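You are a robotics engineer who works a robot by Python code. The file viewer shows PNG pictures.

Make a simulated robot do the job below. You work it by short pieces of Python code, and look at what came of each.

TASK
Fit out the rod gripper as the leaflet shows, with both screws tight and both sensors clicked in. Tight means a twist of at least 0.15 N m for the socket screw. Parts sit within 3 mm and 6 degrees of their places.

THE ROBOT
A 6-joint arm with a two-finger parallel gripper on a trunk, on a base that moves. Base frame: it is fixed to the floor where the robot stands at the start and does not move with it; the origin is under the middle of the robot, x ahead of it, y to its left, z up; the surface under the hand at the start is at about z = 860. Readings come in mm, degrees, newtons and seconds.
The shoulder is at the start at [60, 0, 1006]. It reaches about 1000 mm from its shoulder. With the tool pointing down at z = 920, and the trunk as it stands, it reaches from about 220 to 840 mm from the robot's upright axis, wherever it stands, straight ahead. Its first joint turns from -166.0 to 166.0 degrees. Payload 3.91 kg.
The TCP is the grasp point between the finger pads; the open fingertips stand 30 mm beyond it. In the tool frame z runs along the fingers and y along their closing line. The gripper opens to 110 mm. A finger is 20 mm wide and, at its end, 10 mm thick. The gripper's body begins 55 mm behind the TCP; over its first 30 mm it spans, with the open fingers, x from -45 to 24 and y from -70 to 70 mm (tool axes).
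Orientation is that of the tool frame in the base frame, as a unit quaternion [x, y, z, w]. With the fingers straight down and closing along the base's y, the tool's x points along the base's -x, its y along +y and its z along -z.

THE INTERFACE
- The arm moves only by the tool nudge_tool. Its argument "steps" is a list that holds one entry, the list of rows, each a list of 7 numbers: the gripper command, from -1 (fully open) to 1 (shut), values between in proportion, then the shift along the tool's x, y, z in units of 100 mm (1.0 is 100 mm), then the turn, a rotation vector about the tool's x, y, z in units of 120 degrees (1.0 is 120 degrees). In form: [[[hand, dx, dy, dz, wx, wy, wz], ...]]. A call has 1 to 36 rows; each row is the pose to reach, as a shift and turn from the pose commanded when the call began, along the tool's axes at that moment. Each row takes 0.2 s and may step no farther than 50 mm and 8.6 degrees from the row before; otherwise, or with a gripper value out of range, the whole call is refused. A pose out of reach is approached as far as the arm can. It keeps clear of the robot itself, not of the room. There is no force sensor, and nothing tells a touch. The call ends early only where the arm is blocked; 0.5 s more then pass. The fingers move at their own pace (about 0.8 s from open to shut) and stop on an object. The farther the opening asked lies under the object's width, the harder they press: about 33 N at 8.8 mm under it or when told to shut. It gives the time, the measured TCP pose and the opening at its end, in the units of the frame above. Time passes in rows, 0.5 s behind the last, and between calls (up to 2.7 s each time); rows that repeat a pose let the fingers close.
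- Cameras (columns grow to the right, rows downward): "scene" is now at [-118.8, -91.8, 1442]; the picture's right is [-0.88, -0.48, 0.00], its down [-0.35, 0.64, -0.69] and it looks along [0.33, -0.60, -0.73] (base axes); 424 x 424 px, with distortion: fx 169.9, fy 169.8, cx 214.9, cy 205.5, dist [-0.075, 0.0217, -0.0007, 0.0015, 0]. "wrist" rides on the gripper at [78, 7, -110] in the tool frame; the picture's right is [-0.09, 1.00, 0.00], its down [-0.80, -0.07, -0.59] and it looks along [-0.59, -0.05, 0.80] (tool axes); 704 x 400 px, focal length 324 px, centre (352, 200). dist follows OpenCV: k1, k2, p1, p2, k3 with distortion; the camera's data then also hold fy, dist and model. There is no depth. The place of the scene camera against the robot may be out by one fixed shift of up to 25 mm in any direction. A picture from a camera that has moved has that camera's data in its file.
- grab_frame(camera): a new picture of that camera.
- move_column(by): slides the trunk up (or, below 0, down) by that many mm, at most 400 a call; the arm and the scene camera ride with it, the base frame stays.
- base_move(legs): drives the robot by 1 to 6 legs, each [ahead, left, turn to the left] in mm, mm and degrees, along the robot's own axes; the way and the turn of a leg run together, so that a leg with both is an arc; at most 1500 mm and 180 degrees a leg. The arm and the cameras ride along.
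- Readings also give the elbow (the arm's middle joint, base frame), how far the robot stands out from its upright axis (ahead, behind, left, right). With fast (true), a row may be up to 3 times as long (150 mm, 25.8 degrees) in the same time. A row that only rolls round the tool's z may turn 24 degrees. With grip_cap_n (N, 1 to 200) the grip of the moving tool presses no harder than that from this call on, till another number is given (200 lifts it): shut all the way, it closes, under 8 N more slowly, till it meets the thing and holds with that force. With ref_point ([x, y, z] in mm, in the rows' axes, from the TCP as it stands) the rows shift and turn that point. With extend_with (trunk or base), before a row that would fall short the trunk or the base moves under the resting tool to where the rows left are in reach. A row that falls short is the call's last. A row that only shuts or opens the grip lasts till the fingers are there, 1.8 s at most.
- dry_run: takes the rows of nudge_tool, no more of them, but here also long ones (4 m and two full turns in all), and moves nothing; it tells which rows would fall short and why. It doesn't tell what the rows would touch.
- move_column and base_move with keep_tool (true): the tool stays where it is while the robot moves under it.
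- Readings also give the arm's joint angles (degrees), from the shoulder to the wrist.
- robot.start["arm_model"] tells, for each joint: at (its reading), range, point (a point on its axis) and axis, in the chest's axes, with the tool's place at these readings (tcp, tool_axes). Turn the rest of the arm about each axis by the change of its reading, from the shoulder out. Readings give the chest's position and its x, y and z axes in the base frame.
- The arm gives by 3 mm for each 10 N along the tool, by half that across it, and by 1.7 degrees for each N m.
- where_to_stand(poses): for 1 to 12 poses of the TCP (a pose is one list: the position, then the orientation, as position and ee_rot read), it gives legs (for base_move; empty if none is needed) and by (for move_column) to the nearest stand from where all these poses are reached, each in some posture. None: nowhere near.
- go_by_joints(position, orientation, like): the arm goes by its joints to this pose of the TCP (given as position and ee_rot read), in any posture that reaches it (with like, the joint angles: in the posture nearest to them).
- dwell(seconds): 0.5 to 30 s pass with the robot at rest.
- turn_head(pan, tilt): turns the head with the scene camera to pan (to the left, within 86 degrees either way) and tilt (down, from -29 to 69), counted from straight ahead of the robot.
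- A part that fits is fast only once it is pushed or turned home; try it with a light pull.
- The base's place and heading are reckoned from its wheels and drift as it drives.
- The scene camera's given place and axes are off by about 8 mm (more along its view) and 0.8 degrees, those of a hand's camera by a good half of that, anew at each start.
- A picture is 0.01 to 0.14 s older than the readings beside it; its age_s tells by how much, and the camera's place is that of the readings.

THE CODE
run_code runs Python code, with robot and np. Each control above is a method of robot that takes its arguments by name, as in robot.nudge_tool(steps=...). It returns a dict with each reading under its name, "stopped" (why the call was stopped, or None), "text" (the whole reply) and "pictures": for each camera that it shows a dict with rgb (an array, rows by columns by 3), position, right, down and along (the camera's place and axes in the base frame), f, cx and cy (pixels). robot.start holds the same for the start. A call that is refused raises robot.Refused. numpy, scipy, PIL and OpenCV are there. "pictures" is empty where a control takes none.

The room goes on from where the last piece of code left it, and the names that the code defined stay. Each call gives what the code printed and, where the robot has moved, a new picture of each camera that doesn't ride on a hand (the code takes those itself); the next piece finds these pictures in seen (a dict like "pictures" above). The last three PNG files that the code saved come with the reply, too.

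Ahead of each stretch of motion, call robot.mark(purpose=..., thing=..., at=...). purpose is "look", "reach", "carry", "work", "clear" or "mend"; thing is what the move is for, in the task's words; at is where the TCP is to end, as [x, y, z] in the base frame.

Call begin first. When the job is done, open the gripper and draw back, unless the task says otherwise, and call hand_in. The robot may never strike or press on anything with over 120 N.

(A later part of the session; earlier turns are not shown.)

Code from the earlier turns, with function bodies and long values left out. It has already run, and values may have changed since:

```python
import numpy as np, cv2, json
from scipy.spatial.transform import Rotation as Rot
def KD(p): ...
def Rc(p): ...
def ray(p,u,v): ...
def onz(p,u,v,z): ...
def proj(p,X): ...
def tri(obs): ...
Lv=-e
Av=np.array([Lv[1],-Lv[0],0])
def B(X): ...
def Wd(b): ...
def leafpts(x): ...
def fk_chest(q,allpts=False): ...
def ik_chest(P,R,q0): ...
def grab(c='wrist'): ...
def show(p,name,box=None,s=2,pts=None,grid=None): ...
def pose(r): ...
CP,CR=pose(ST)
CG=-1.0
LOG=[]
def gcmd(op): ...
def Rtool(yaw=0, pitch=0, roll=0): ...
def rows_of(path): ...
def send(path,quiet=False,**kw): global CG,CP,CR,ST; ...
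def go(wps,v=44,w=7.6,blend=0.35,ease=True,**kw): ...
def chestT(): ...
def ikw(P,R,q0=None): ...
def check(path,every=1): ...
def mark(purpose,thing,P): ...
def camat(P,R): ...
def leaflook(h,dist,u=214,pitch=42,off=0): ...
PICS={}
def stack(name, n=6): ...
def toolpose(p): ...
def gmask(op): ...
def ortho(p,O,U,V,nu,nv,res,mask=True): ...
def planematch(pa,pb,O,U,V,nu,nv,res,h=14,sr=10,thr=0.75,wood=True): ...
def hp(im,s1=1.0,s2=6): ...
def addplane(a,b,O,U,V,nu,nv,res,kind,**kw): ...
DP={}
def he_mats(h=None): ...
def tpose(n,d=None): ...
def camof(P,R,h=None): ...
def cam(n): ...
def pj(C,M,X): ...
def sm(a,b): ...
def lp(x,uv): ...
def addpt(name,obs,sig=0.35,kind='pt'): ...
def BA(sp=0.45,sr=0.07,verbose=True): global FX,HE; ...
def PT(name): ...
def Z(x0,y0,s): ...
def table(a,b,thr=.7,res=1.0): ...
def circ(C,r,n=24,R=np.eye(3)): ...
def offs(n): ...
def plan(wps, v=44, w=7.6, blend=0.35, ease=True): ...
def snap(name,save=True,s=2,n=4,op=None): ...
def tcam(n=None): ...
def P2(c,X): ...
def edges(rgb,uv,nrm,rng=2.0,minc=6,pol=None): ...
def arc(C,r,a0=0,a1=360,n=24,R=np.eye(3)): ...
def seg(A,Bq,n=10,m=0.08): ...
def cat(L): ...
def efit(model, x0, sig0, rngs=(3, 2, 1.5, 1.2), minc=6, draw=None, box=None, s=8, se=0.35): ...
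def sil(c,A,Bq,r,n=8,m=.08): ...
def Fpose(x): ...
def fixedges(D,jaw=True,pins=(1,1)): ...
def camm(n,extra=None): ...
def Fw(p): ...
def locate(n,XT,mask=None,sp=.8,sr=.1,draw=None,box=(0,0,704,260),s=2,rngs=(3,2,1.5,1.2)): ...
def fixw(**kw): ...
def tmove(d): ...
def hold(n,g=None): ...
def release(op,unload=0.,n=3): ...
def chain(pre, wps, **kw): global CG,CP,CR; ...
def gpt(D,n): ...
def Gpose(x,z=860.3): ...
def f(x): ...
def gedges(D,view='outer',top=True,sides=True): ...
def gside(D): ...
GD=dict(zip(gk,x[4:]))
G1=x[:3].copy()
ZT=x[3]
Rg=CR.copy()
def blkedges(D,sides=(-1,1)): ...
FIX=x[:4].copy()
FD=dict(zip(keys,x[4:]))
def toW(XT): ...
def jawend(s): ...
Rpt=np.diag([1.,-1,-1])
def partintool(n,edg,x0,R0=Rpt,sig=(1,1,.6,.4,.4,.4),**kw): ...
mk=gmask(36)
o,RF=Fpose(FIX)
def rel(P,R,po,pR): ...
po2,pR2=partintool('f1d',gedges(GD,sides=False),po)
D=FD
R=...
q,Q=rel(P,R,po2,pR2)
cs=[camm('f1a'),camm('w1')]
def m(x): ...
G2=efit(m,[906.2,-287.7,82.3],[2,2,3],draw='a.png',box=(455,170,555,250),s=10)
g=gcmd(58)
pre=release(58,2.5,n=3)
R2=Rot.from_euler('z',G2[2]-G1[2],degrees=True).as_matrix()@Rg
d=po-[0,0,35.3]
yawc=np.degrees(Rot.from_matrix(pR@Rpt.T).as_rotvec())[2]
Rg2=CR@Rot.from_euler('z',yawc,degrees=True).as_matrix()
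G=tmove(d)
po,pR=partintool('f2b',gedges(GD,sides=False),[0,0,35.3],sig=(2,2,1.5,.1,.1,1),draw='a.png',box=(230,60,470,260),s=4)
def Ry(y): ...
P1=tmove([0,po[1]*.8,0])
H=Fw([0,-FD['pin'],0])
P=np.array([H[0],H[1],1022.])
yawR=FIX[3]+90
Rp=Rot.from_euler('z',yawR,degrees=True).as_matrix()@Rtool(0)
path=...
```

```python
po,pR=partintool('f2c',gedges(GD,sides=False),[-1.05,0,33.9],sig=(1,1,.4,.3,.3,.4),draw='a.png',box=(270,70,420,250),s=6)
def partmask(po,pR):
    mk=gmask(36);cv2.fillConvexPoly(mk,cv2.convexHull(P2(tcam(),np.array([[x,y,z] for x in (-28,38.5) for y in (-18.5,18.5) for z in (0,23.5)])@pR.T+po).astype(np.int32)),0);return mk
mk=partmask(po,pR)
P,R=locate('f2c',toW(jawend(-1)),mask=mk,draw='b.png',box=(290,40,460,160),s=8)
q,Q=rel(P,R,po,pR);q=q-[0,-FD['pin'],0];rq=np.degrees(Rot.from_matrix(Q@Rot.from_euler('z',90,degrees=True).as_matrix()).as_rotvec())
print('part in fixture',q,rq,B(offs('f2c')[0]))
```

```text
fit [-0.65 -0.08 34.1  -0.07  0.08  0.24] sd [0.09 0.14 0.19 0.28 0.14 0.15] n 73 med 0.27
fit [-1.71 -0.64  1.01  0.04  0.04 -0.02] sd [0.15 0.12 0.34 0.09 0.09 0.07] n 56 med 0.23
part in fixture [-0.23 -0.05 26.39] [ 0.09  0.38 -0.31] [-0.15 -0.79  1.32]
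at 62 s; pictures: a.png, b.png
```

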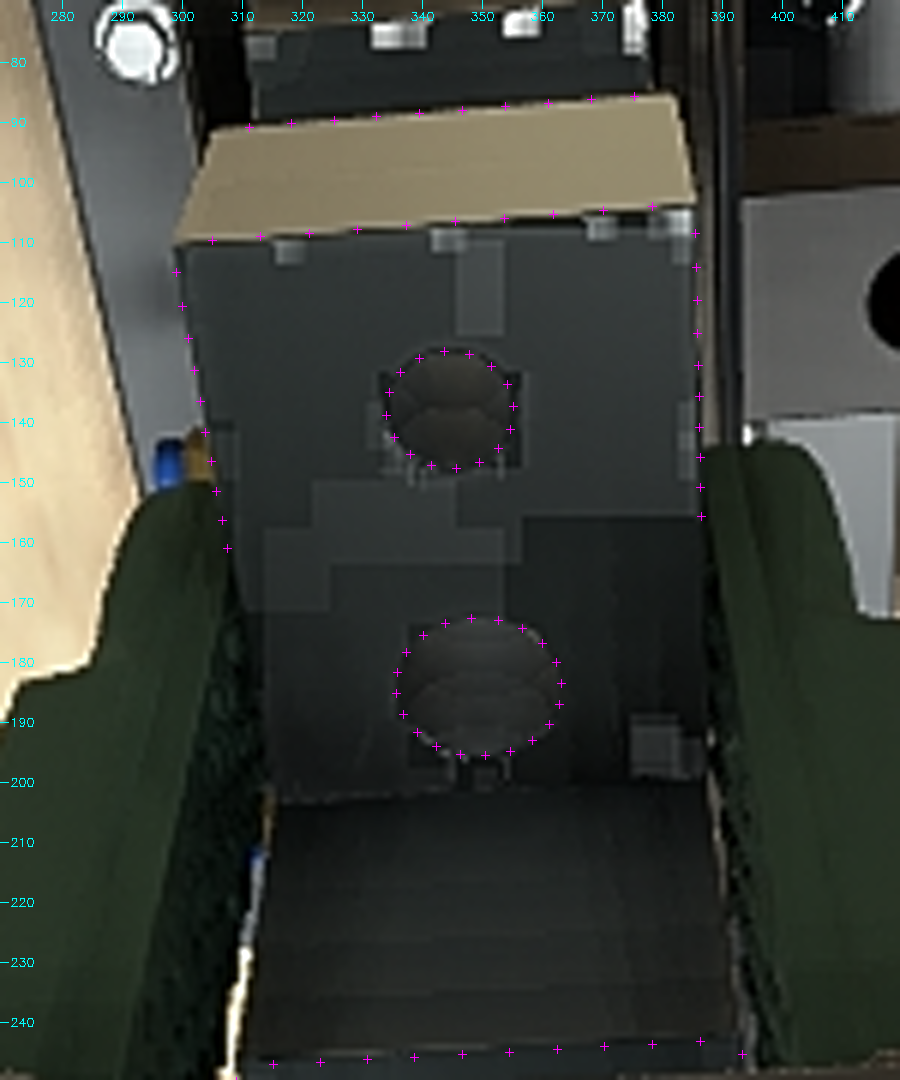

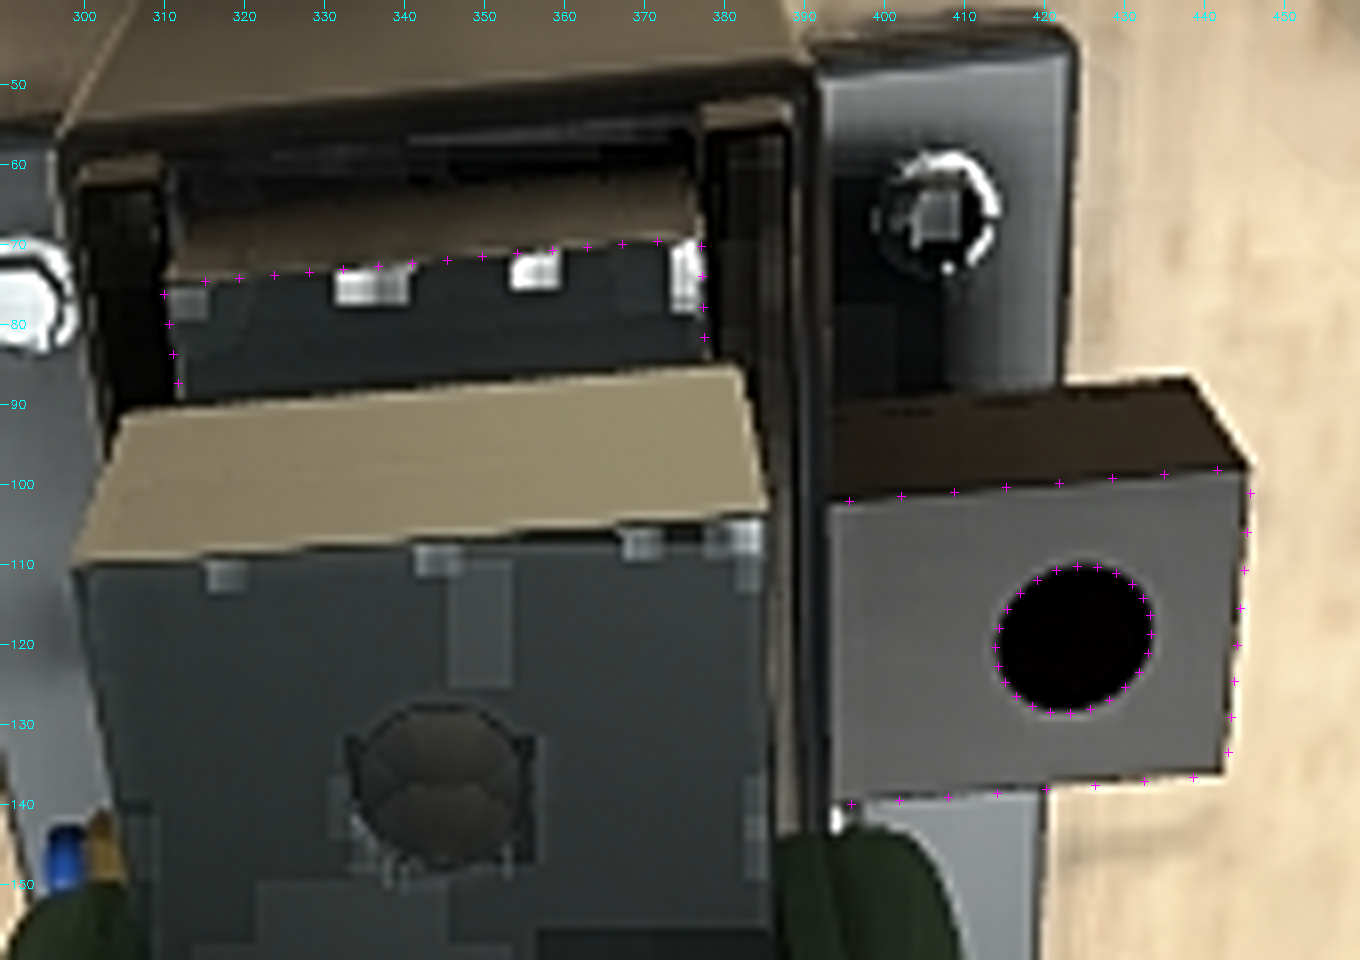

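```python
o,RF=Fpose(FIX)
P1=CP+RF@np.array([0.2,0.05,0])
Rp=Rot.from_rotvec(RF@np.radians([0,-0.2,0.15])).as_matrix()@CR
P1=P1-(Rp-CR)@po
r=go([(P1+[0,0,-8],Rp,1,6),(P1+[0,0,-16],Rp,1,3.5),(P1+[0,0,-29.5],Rp,1,6)],ease=False)
p=snap('f2d',save=False)
po2,pR2=partintool('f2d',gedges(GD,sides=False),po)
D=FD
P,R=locate('f2d',toW(cat([arc([D['sx'],-D['sy'],D['sz']],D['rn'],n=24),blkedges(D,(-1,))])),mask=mk,draw='b.png',box=(270,50,470,220),s=7)
q,Q=rel(P,R,po2,pR2);print('part in fixture',q-[0,-FD['pin'],0],np.degrees(Rot.from_matrix(Q@Rot.from_euler('z',90,degrees=True).as_matrix()).as_rotvec()),B(offs('f2d')[0]))
```

```text
t 63.5 at [ 624.51 -439.71  998.2 ] err [-1.1  -0.11  5.7 ] rot err [ 0.11 -0.11  0.09] open 35.7 q [-14.3, 24.0, 0.0, 94.7, -0.1, 61.0, -73.9] stopped None
fit [-0.56  0.01 33.94 -0.13  0.29  0.05] sd [0.11 0.18 0.23 0.36 0.16 0.17] n 71 med 0.28
fit [ 0.78 -1.04  0.22 -0.01 -0.01 -0.01] sd [0.15 0.37 0.68 0.1  0.1  0.1 ] n 25 med 0.19
part in fixture [-0.41  0.17  0.59] [-0.13 -0.07  0.13] [-0.62 -0.52  4.86]
at 63 s; pictures: scene, b.png
```

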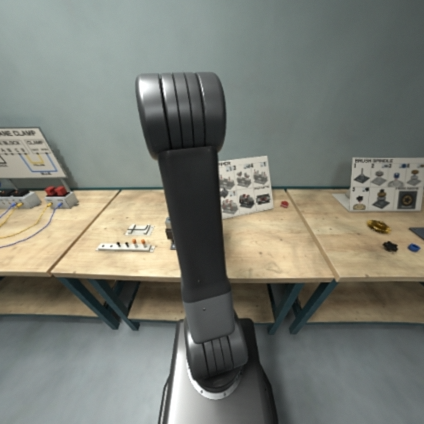

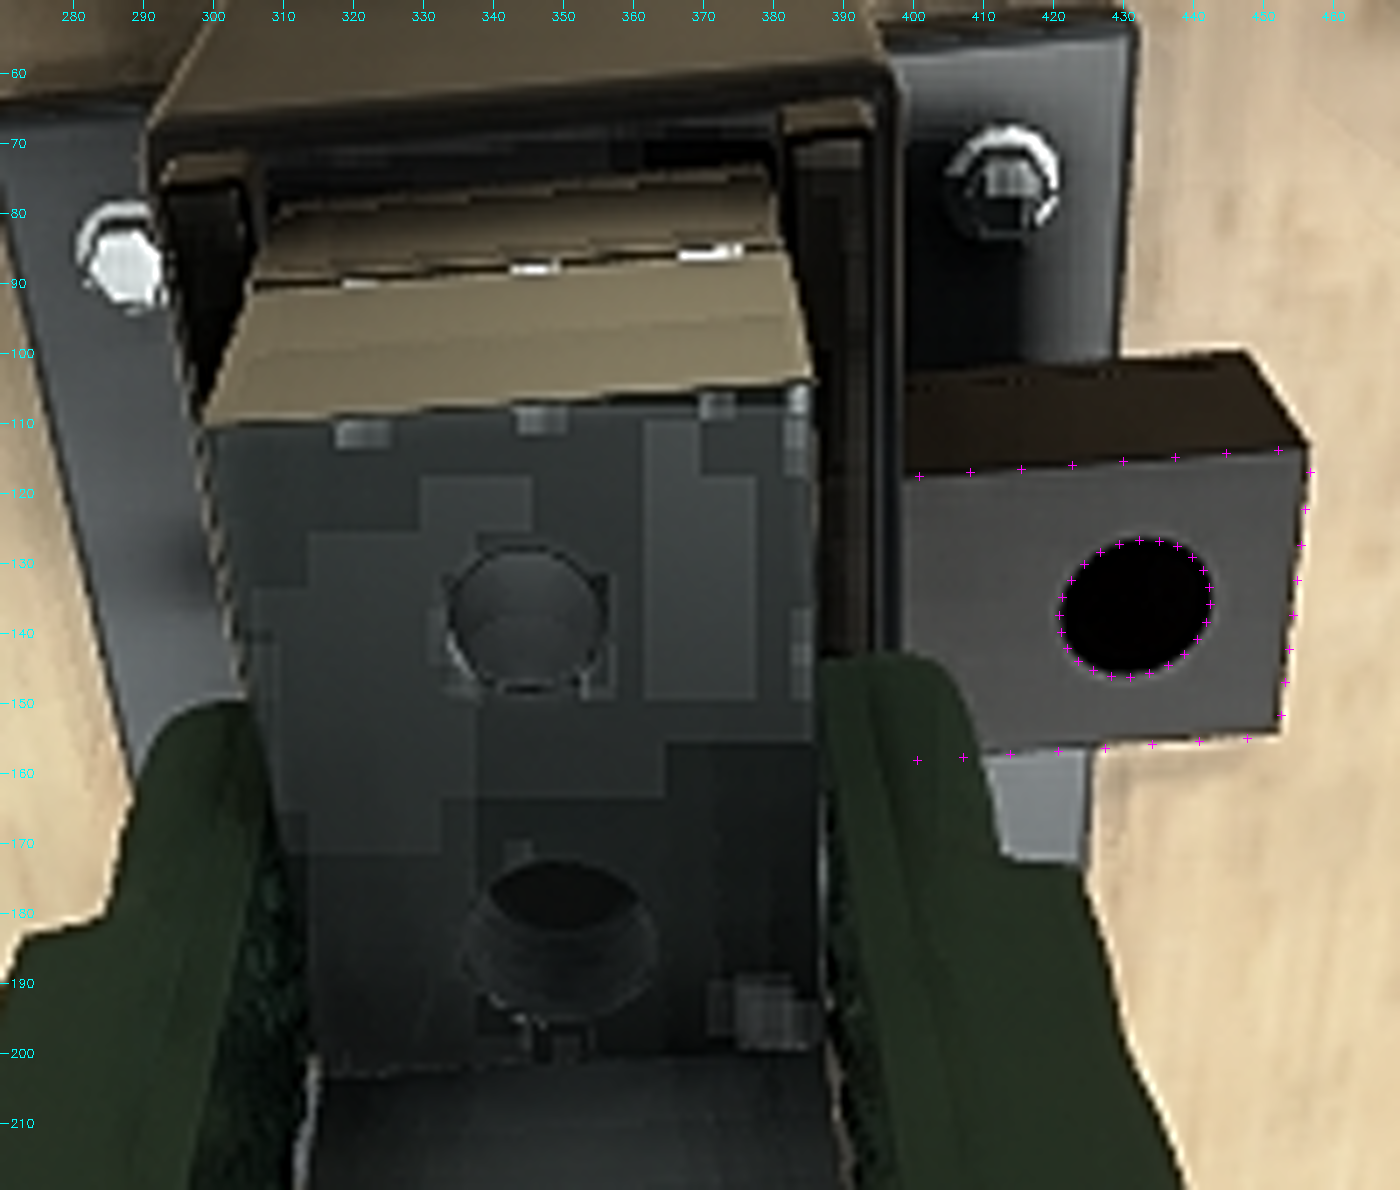

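```python
show(PICS['pin1c'],'a.png',box=(160,140,300,210),s=10,grid=10)
im=PICS['pin2b']['rgb'];g_=(255*(im/255.)**0.55).astype(np.uint8)
show(g_,'b.png',box=(85,140,225,215),s=10,grid=10)
show(PICS['pin1d'],'c.png',box=(490,80,680,180),s=7,grid=10)
```

```text
at 63 s; pictures: a.png, b.png, c.png
```

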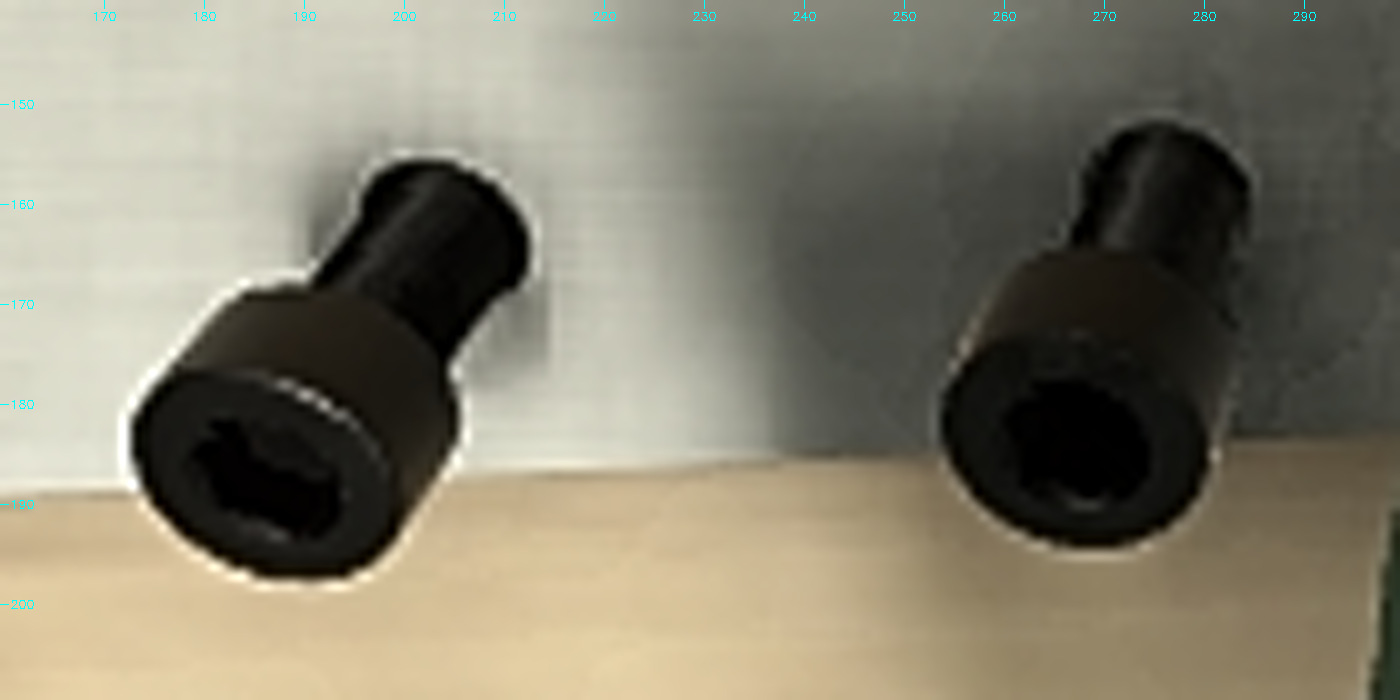

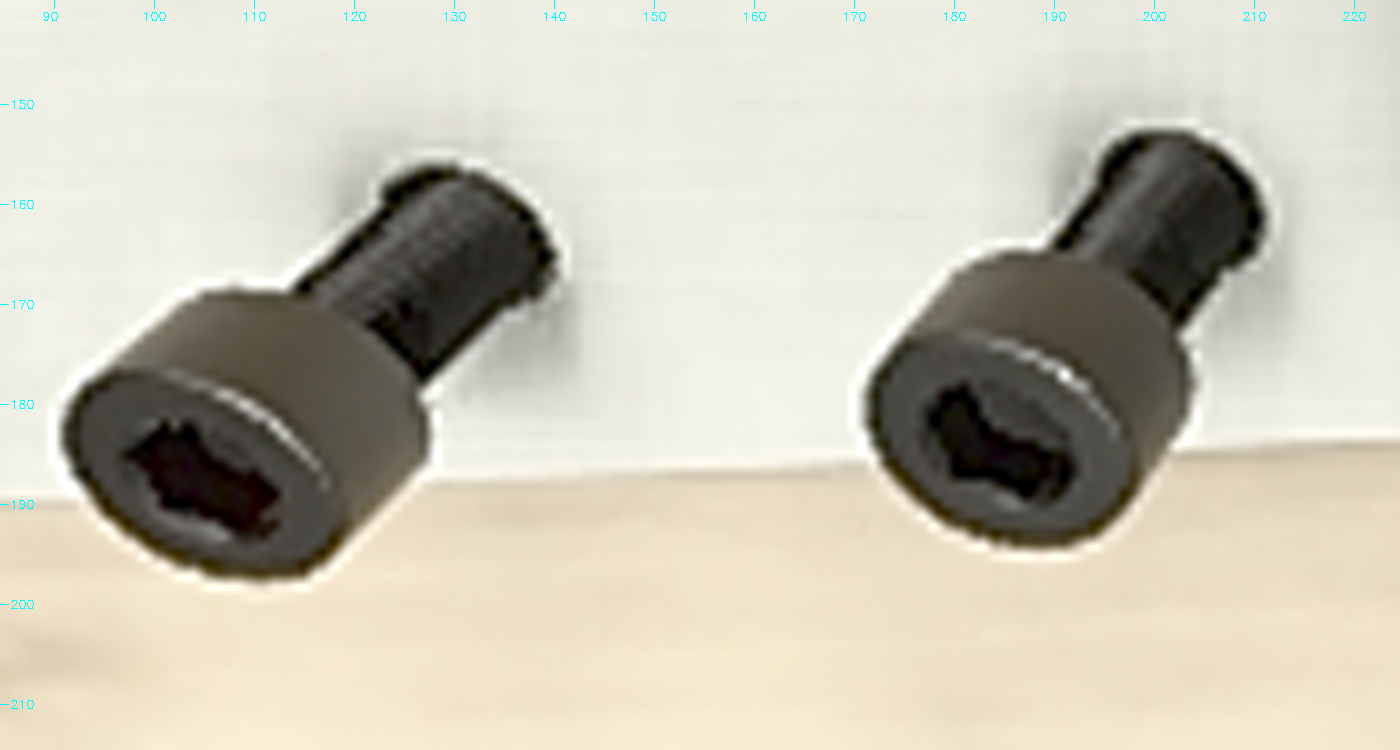

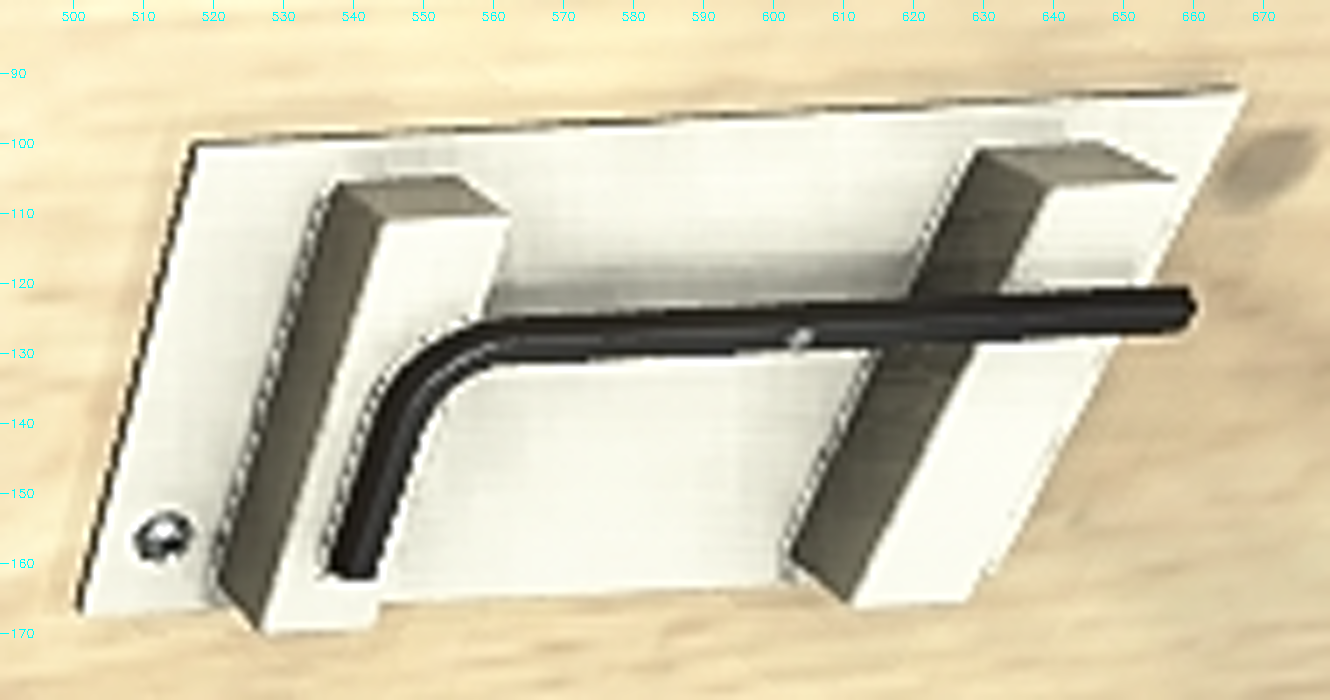

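```python
def facing(c,C,half=80):
    v=c['position']-C;a=np.degrees(np.arctan2(v[1],v[0]));return a-half,a+half
def scredges(c,A,r,h,rs=4.,zr=None,rh=4.5):
    a0,a1=facing(c,A,75)
    L=[arc(A-[0,0,.5],r,a1+20,a0+340,14),arc(A-[0,0,h],r,a0,a1,12)]+sil(c,A-[0,0,1],A-[0,0,h],r,4)
    if zr: L.append(arc([A[0],A[1],zr],rh,a0,a1,10))
    return cat(L)
cs=[camm(n) for n in ('pin1c','pin2b','pin1a','rack1')]
def m(x):
    return [(c,*cat([scredges(c,Wd([x[0],x[1],x[4]]),x[5],x[6],zr=x[7]),scredges(c,Wd([x[2],x[3],x[4]]),x[5],x[6],zr=x[7])])) for c in cs]
x=efit(m,[575.8,-96.5,576.8,-56.2,901,6.5,8,877.3],[1,1,1,1,1,.3,1,1],draw='a.png',box=(160,140,300,210),s=10)
SCR=x.copy()
```

```text
fit [575.35 -96.35 576.53 -56.37 902.31   6.36   8.36 878.06] sd [0.03 0.04 0.04 0.03 0.07 0.02 0.1  0.08] n 320 med 0.1
at 63 s; pictures: a.png
```

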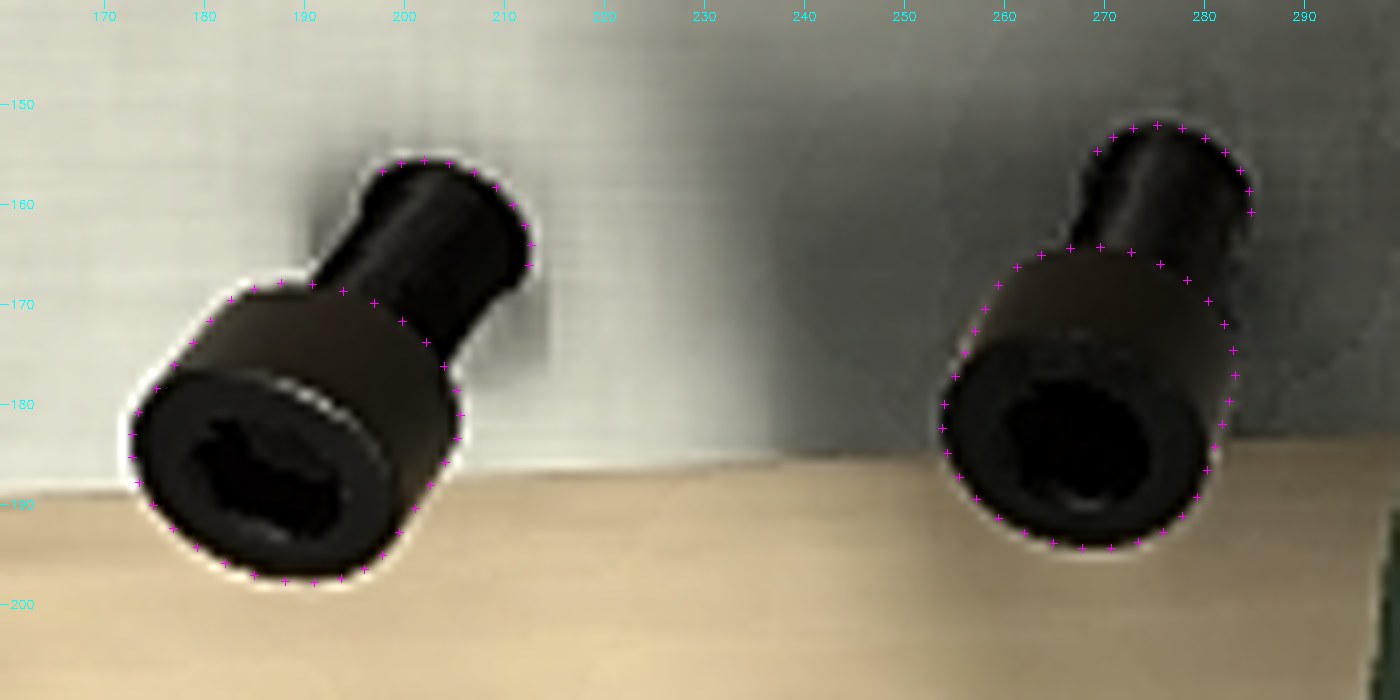

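```python
g=gcmd(58)
mark('clear','finger',CP+[0,0,68])
r=send(chain(release(58,3.0,n=3),[(CP+[0,0,68],CR,g,30)]))
p=snap('f2e',save=False,op=58)
g=gcmd(28)
G=Wd([SCR[2],SCR[3],925.3-1.8])
mark('reach','socket screw',G)
R=Rtool(90)
path=plan([(Wd([612,-300,1072]),R,g),(Wd([585,-110,1020]),R,g),(G+[0,0,35],R,g),(G,R,g,18)]);check(path,4)
r=send(path)
p=snap('s1a')
show(PICS['f2e'],'b.png',box=(230,20,470,260),s=4,grid=10)
```

```text
t 66.5 at [ 625.23 -438.52 1061.3 ] err [-0.38  1.08  0.8 ] rot err [0.06 0.05 0.09] open 57.7 q [-14.4, 19.5, 0.0, 89.0, -0.1, 71.2, -73.8] stopped None
0 [ 624. -427. 1062.] [-16.  20.   0.  89.  -0.  71. -72.] 0.0
4 [ 608. -270. 1064.] [-35.  23.   0.  83.   0.  73. -54.] 0.0
8 [ 586. -115. 1020.] [-50.  35.   0.  74.   0.  71. -39.] 0.0
12 [577. -56. 929.] [-55.  45.   0.  72.   0.  62. -35.] 0.0
13 [577. -56. 924.] [-55.  46.   0.  73.   0.  62. -35.] 0.0
t 70.1 at [577.05 -55.4  925.1 ] err [0.52 0.97 1.6 ] rot err [ 0.05 -0.15 -0.02] open 27.8 q [-54.6, 45.4, 0.0, 72.6, -0.1, 61.9, -35.0] stopped None
at 70 s; pictures: scene, s1a.png, b.png
```

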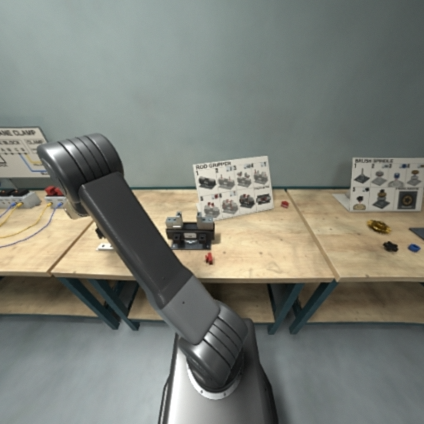

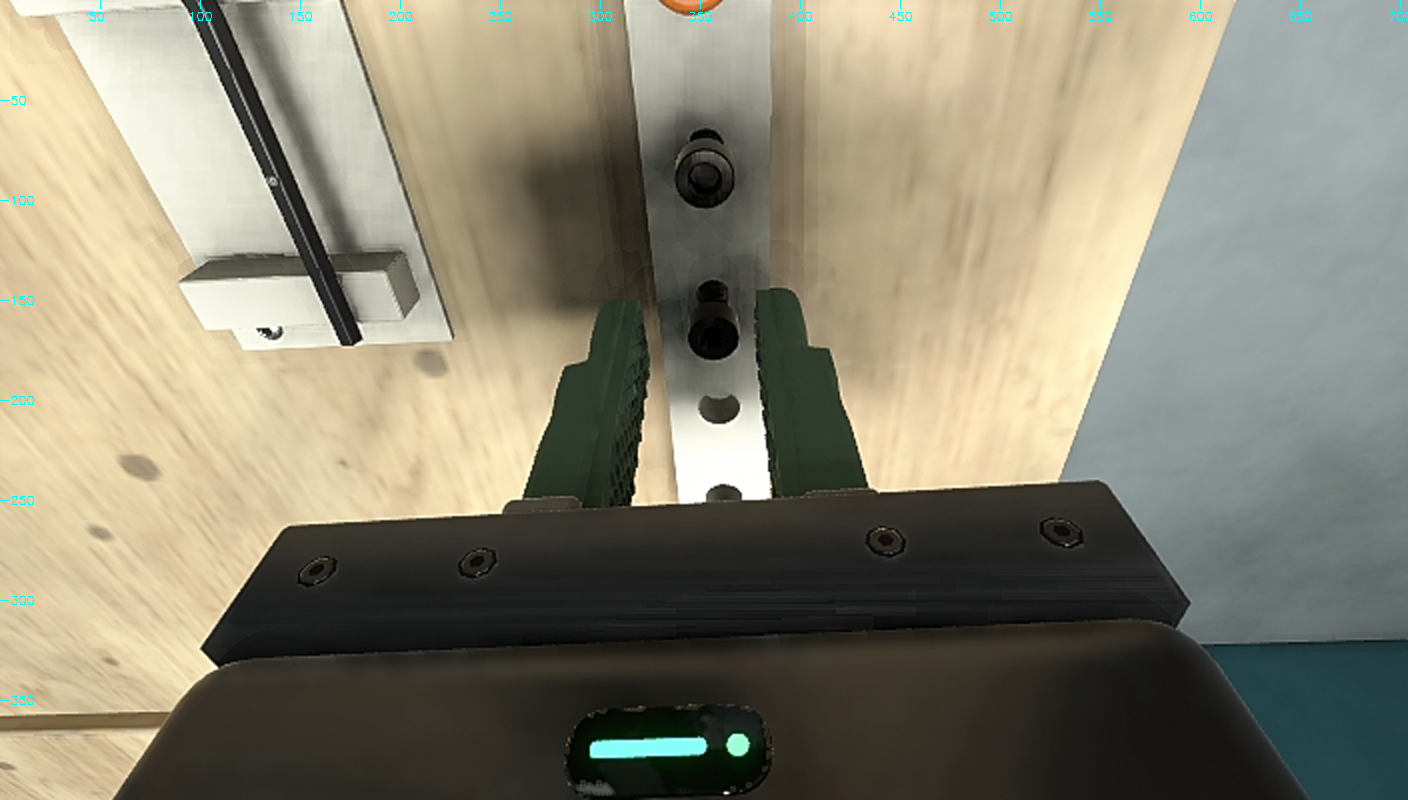

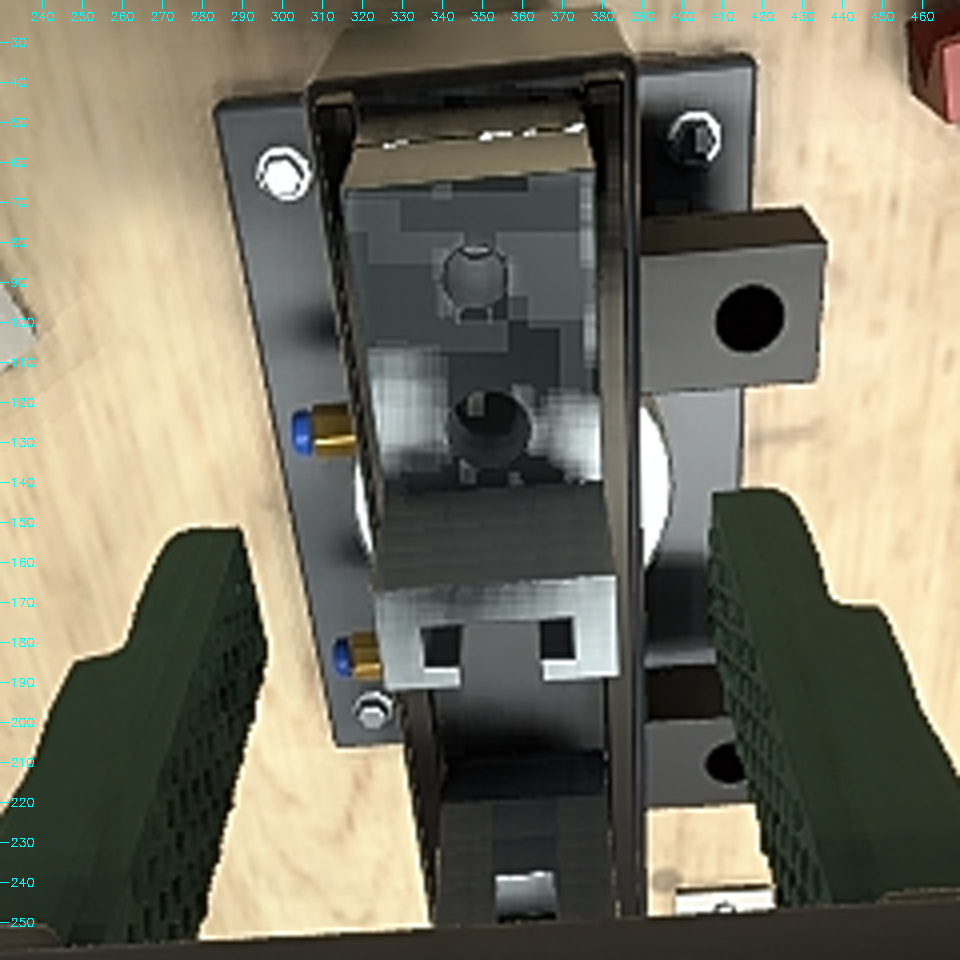

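```python
def rackedges(c,which=(0,1),holes=()):
    L=[scredges(c,Wd([SCR[2*i],SCR[2*i+1],SCR[4]]),SCR[5],SCR[6],zr=SCR[7]) for i in which]
    return cat(L)
c=cam('s1a');print(B(tpose('s1a')[0]))
X,T=rackedges(c)
show(p,'a.png',box=(300,50,410,260),s=5,pts=P2(c,X),grid=10)
for b in ('pin1a','pin1c','pin2b','rack1','pin1d'):
    ms=planematch(cam('s1a'),cam(b),Wd([440,-950,860]),Lv,Av,1250,650,1.0,thr=.7,sr=7);print(b,np.array([np.r_[B(m[2])[:2],m[4]] for m in ms]).round(1).tolist())
```

```text
[577.9  -55.47 924.77]
pin1a []
pin1c []
pin2b []
rack1 []
pin1d [[836.0, 42.0, -0.8, 2.8], [798.0, 8.0, -1.0, 2.8], [766.0, -26.0, -1.2, 2.7], [778.0, -6.0, -1.0, 2.8]]
at 70 s; pictures: a.png
```

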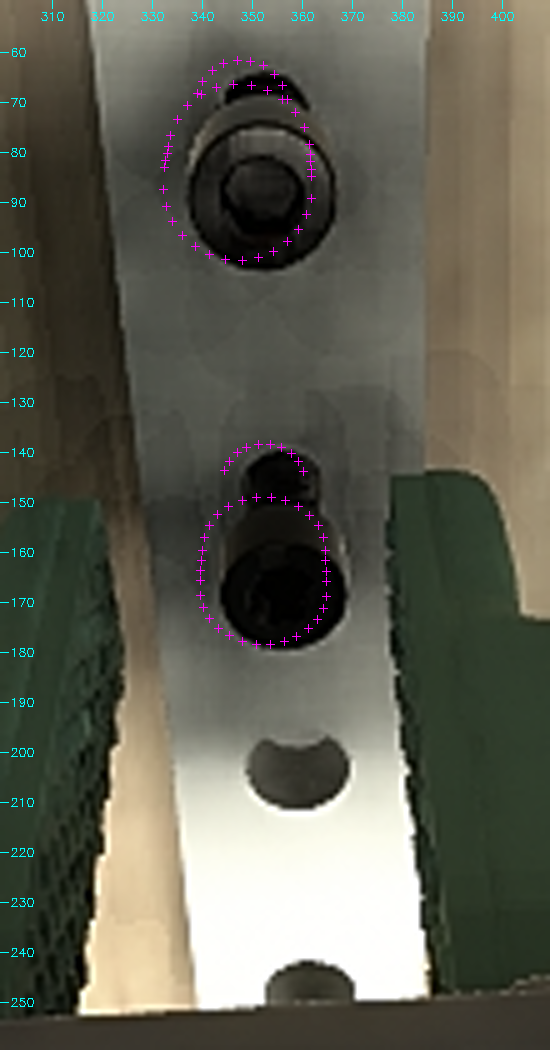

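```python
for cp,cr,cg,r in LOG: print(r['t'],r['robot x, y, heading'],r['chest position'],r['chest axes'][0],r['chest axes'][1][2],B(np.array(r['position'])-cp))
def rackfull(c,which=(0,1)):
    a=Wd([SCR[0],SCR[1],SCR[7]]);b=Wd([SCR[2],SCR[3],SCR[7]]);d=(b-a)/np.linalg.norm(b-a)
    return cat([rackedges(c,which),arc(b+40*d,6.5,n=16)])
X,T=rackfull(c)
DP['s1a']=np.zeros(6)
P,R=locate('s1a',(X,T),sp=1.5,rngs=(6,4,2,1.5,1.2),draw='a.png',box=(300,50,410,260),s=5)
print(B(P),B(offs('s1a')[0]),R.T@(Wd([SCR[2],SCR[3],SCR[4]])-P))
```

```text
7.3 [-185.1, -470.8, -37.1] [-185.0, -467.9, 1006.2] [0.7954, -0.606, -0.0011] 0.0004 [-1.35  0.18  0.94]
8.8 [-185.1, -470.8, -37.1] [-185.0, -468.0, 1006.2] [0.7954, -0.606, -0.0011] 0.0004 [-1.79 -0.98  2.74]
11.7 [-185.1, -470.8, -37.1] [-183.8, -467.5, 1006.7] [0.7955, -0.606, -0.0005] -0.0003 [ 0.79 -0.08  1.4 ]
13.7 [-185.1, -470.8, -37.1] [-184.1, -468.4, 1005.9] [0.7954, -0.606, -0.0006] -0.0011 [ 0.24  1.02 -1.2 ]
16.0 [-185.1, -470.8, -37.1] [-183.7, -468.1, 1005.9] [0.7955, -0.606, -0.0007] -0.0017 [-0.08 -0.13  1.  ]
17.1 [-185.1, -470.8, -37.1] [-183.2, -466.6, 1006.3] [0.7954, -0.606, -0.0008] -0.0018 [-1.14 -1.24  1.6 ]
18.6 [-185.1, -470.8, -37.1] [-183.2, -466.6, 1006.3] [0.7954, -0.606, -0.0007] -0.0018 [-0.35 -0.19  1.3 ]
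21.4 [-185.1, -470.8, -37.1] [-184.9, -466.9, 1006.2] [0.7954, -0.606, -0.0008] -0.0006 [0.32 0.3  1.7 ]
22.6 [-185.1, -470.8, -37.1] [-184.7, -467.0, 1006.2] [0.7954, -0.606, -0.001] -0.0007 [-0.04  0.19  0.3 ]
23.4 [-185.1, -470.8, -37.1] [-184.6, -467.1, 1006.3] [0.7954, -0.6061, -0.0011] -0.0006 [-1.16 -0.16  1.9 ]
23.9 [-185.1, -470.8, -37.1] [-185.1, -466.9, 1006.4] [0.7955, -0.606, -0.0005] -0.0005 [-1.24 -0.22  5.8 ]
26.5 [-185.1, -470.8, -37.1] [-184.9, -466.9, 1006.2] [0.7954, -0.606, -0.0007] -0.0006 [-0.81  0.86  0.8 ]
29.3 [-185.1, -470.8, -37.1] [-183.7, -467.0, 1005.4] [0.7955, -0.606, -0.0008] -0.002 [0.59 1.07 1.6 ]
34.7 [-185.1, -470.8, -37.1] [-184.5, -467.9, 1006.3] [0.7954, -0.606, -0.0009] -0.0003 [ 0.12 -1.64  2.3 ]
36.3 [-185.1, -470.8, -37.1] [-184.9, -467.8, 1006.6] [0.7954, -0.606, -0.0004] -0.0001 [-0.02 -0.58  5.72]
38.4 [-185.1, -470.8, -37.1] [-184.6, -467.9, 1006.3] [0.7954, -0.606, -0.0008] -0.0002 [0.26 1.02 1.22]
41.8 [-185.1, -470.8, -37.1] [-184.2, -467.2, 1007.1] [0.7954, -0.606, -0.0015] -0.001 [-1.39  0.9   2.8 ]
43.2 [-185.1, -470.8, -37.1] [-184.0, -467.2, 1007.1] [0.7954, -0.606, -0.0016] -0.0011 [ 0.89 -0.86  1.82]
46.4 [-185.1, -470.8, -37.1] [-184.2, -466.7, 1006.0] [0.7954, -0.606, -0.0009] -0.0007 [-0.58 -1.5   3.3 ]
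47.8 [-185.1, -470.8, -37.1] [-184.6, -466.7, 1006.2] [0.7954, -0.6061, -0.0006] -0.0004 [-0.05 -0.09  5.8 ]
50.6 [-185.1, -470.8, -37.1] [-184.3, -466.7, 1006.0] [0.7954, -0.606, -0.0007] -0.0006 [-2.29 -0.94  1.5 ]
53.5 [-185.1, -470.8, -37.1] [-182.9, -469.3, 1006.2] [0.7954, -0.606, -0.0021] -0.0009 [-0.13  0.06  1.  ]
54.8 [-185.1, -470.8, -37.1] [-182.9, -469.3, 1006.2] [0.7954, -0.606, -0.0021] -0.0009 [-1.41  0.93  1.1 ]
61.8 [-185.1, -470.8, -37.1] [-184.4, -467.8, 1005.7] [0.7955, -0.606, -0.001] -0.0003 [-0.44  0.    2.2 ]
63.5 [-185.1, -470.8, -37.1] [-184.8, -467.5, 1005.9] [0.7955, -0.606, -0.0004] -0.0003 [-1.1  -0.11  5.7 ]
66.5 [-185.1, -470.8, -37.1] [-184.6, -467.7, 1005.7] [0.7954, -0.606, -0.0007] -0.0002 [-0.38  1.08  0.8 ]
70.1 [-185.1, -470.8, -37.1] [-184.3, -466.7, 1005.3] [0.7954, -0.606, -0.0008] -0.0016 [0.52 0.97 1.6 ]
fit [ 0.73 -2.26  0.71 -0.03 -0.02 -0.02] sd [0.07 0.07 0.18 0.08 0.08 0.05] n 102 med 0.15
[579.86 -56.82 925.48] [ 3.33 -0.45  1.98] [-0.41  3.3  23.17]
at 70 s; pictures: a.png
```

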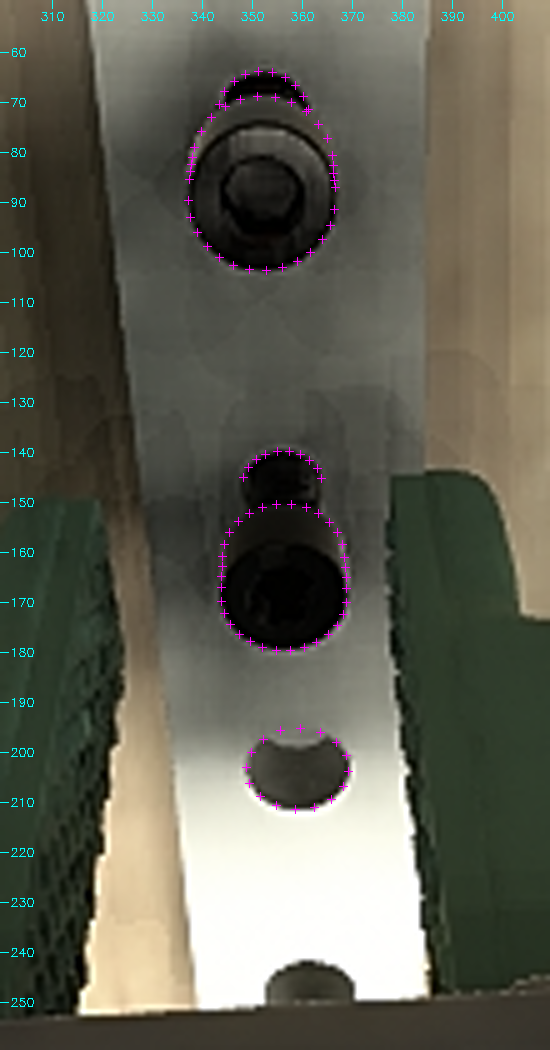

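```python
P1=tmove([-0.4,3.3,0])
r=send([(P1,CR,CG)]*2+[(P1,CR,1.0)]*4)
p=snap('s1b',save=False)
c=cam('s1b');mk=gmask(12);
P,R=locate('s1b',rackedges(c,(0,)),sp=1.2,rngs=(5,3,2,1.5))
print(B(P),B(offs('s1b')[0]),R.T@(Wd([SCR[2],SCR[3],SCR[4]])-P))
def gam(im,g=.55): return (255*(im/255.)**g).astype(np.uint8)
show(gam(p['rgb']),'a.png',box=(300,120,400,210),s=10,grid=10,pts=P2(tcam(),circ([0,0,23.2],6.4)))
```

```text
t 71.9 at [574.26 -54.9  925.  ] err [1.04 1.07 1.5 ] rot err [-0.05 -0.1  -0.02] open 12.2 q [-55.0, 45.2, 0.0, 73.0, -0.1, 61.8, -34.6] stopped None
fit [-0.05 -1.17 -0.1  -0.02  0.01  0.  ] sd [0.15 0.13 0.53 0.09 0.09 0.1 ] n 42 med 0.15
[576.04 -55.84 924.95] [2.81 0.13 1.45] [ 0.5  -0.5  22.64]
at 72 s; pictures: scene, a.png
```

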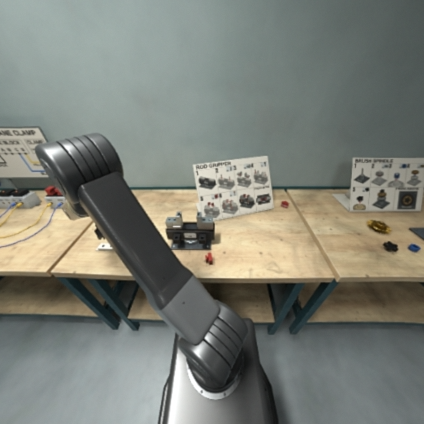

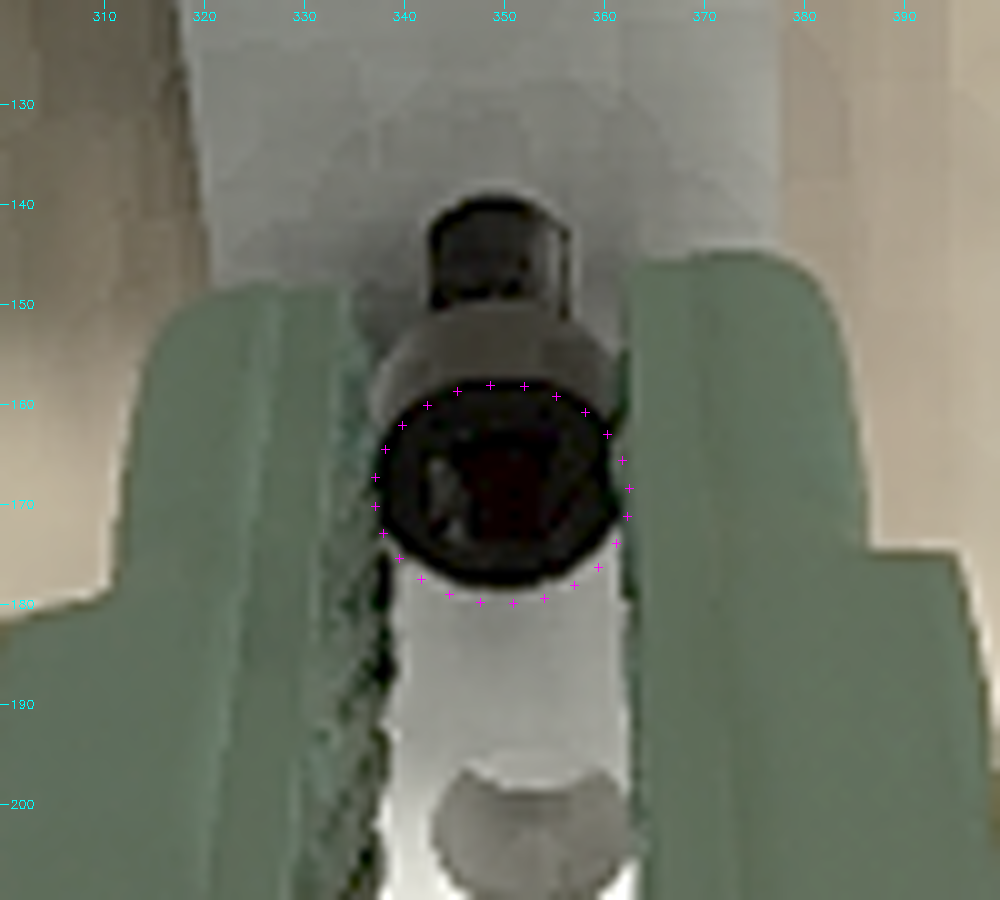

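```python
H=Fw([0,FD['scr'],GD['hb']]);P=np.array([H[0],H[1],1057.])
path=plan([(CP+[0,0,30],CR,1,20),(Wd([600,-100,1020]),Rtool(125),1),(Wd([622,-230,1070]),Rtool(178),1),(P,Rtool(196),1,30)],w=8.2);check(path,4)
mark('carry','socket screw',np.array([H[0],H[1],1022]))
r=send(path)
p=snap('s1c')
show(gam(p['rgb'],.75),'a.png',box=(210,80,420,200),s=7,grid=10)
```

```text
0 [573. -56. 930.] [-55.  45.   0.  73.   0.  62. -35.] 0.0
4 [590. -84. 996.] [-52.  39.   0.  71.   0.  70. -60.] 0.0
8 [ 608. -149. 1039.] [-46.  33.   0.  73.   0.  74. -99.] 0.0
12 [ 622. -230. 1069.] [ -38.   27.    0.   77.    0.   76. -139.] 0.0
15 [ 630. -292. 1057.] [ -31.   25.    0.   82.    0.   73. -164.] 0.0
t 75.6 at [ 629.89 -292.54 1058.3 ] err [ 0.13 -0.41  1.3 ] rot err [-0.1  -0.05  0.11] open 12.2 q [-31.5, 24.9, 0.0, 82.0, -0.1, 73.1, -164.2] stopped None
at 76 s; pictures: scene, s1c.png, a.png
```

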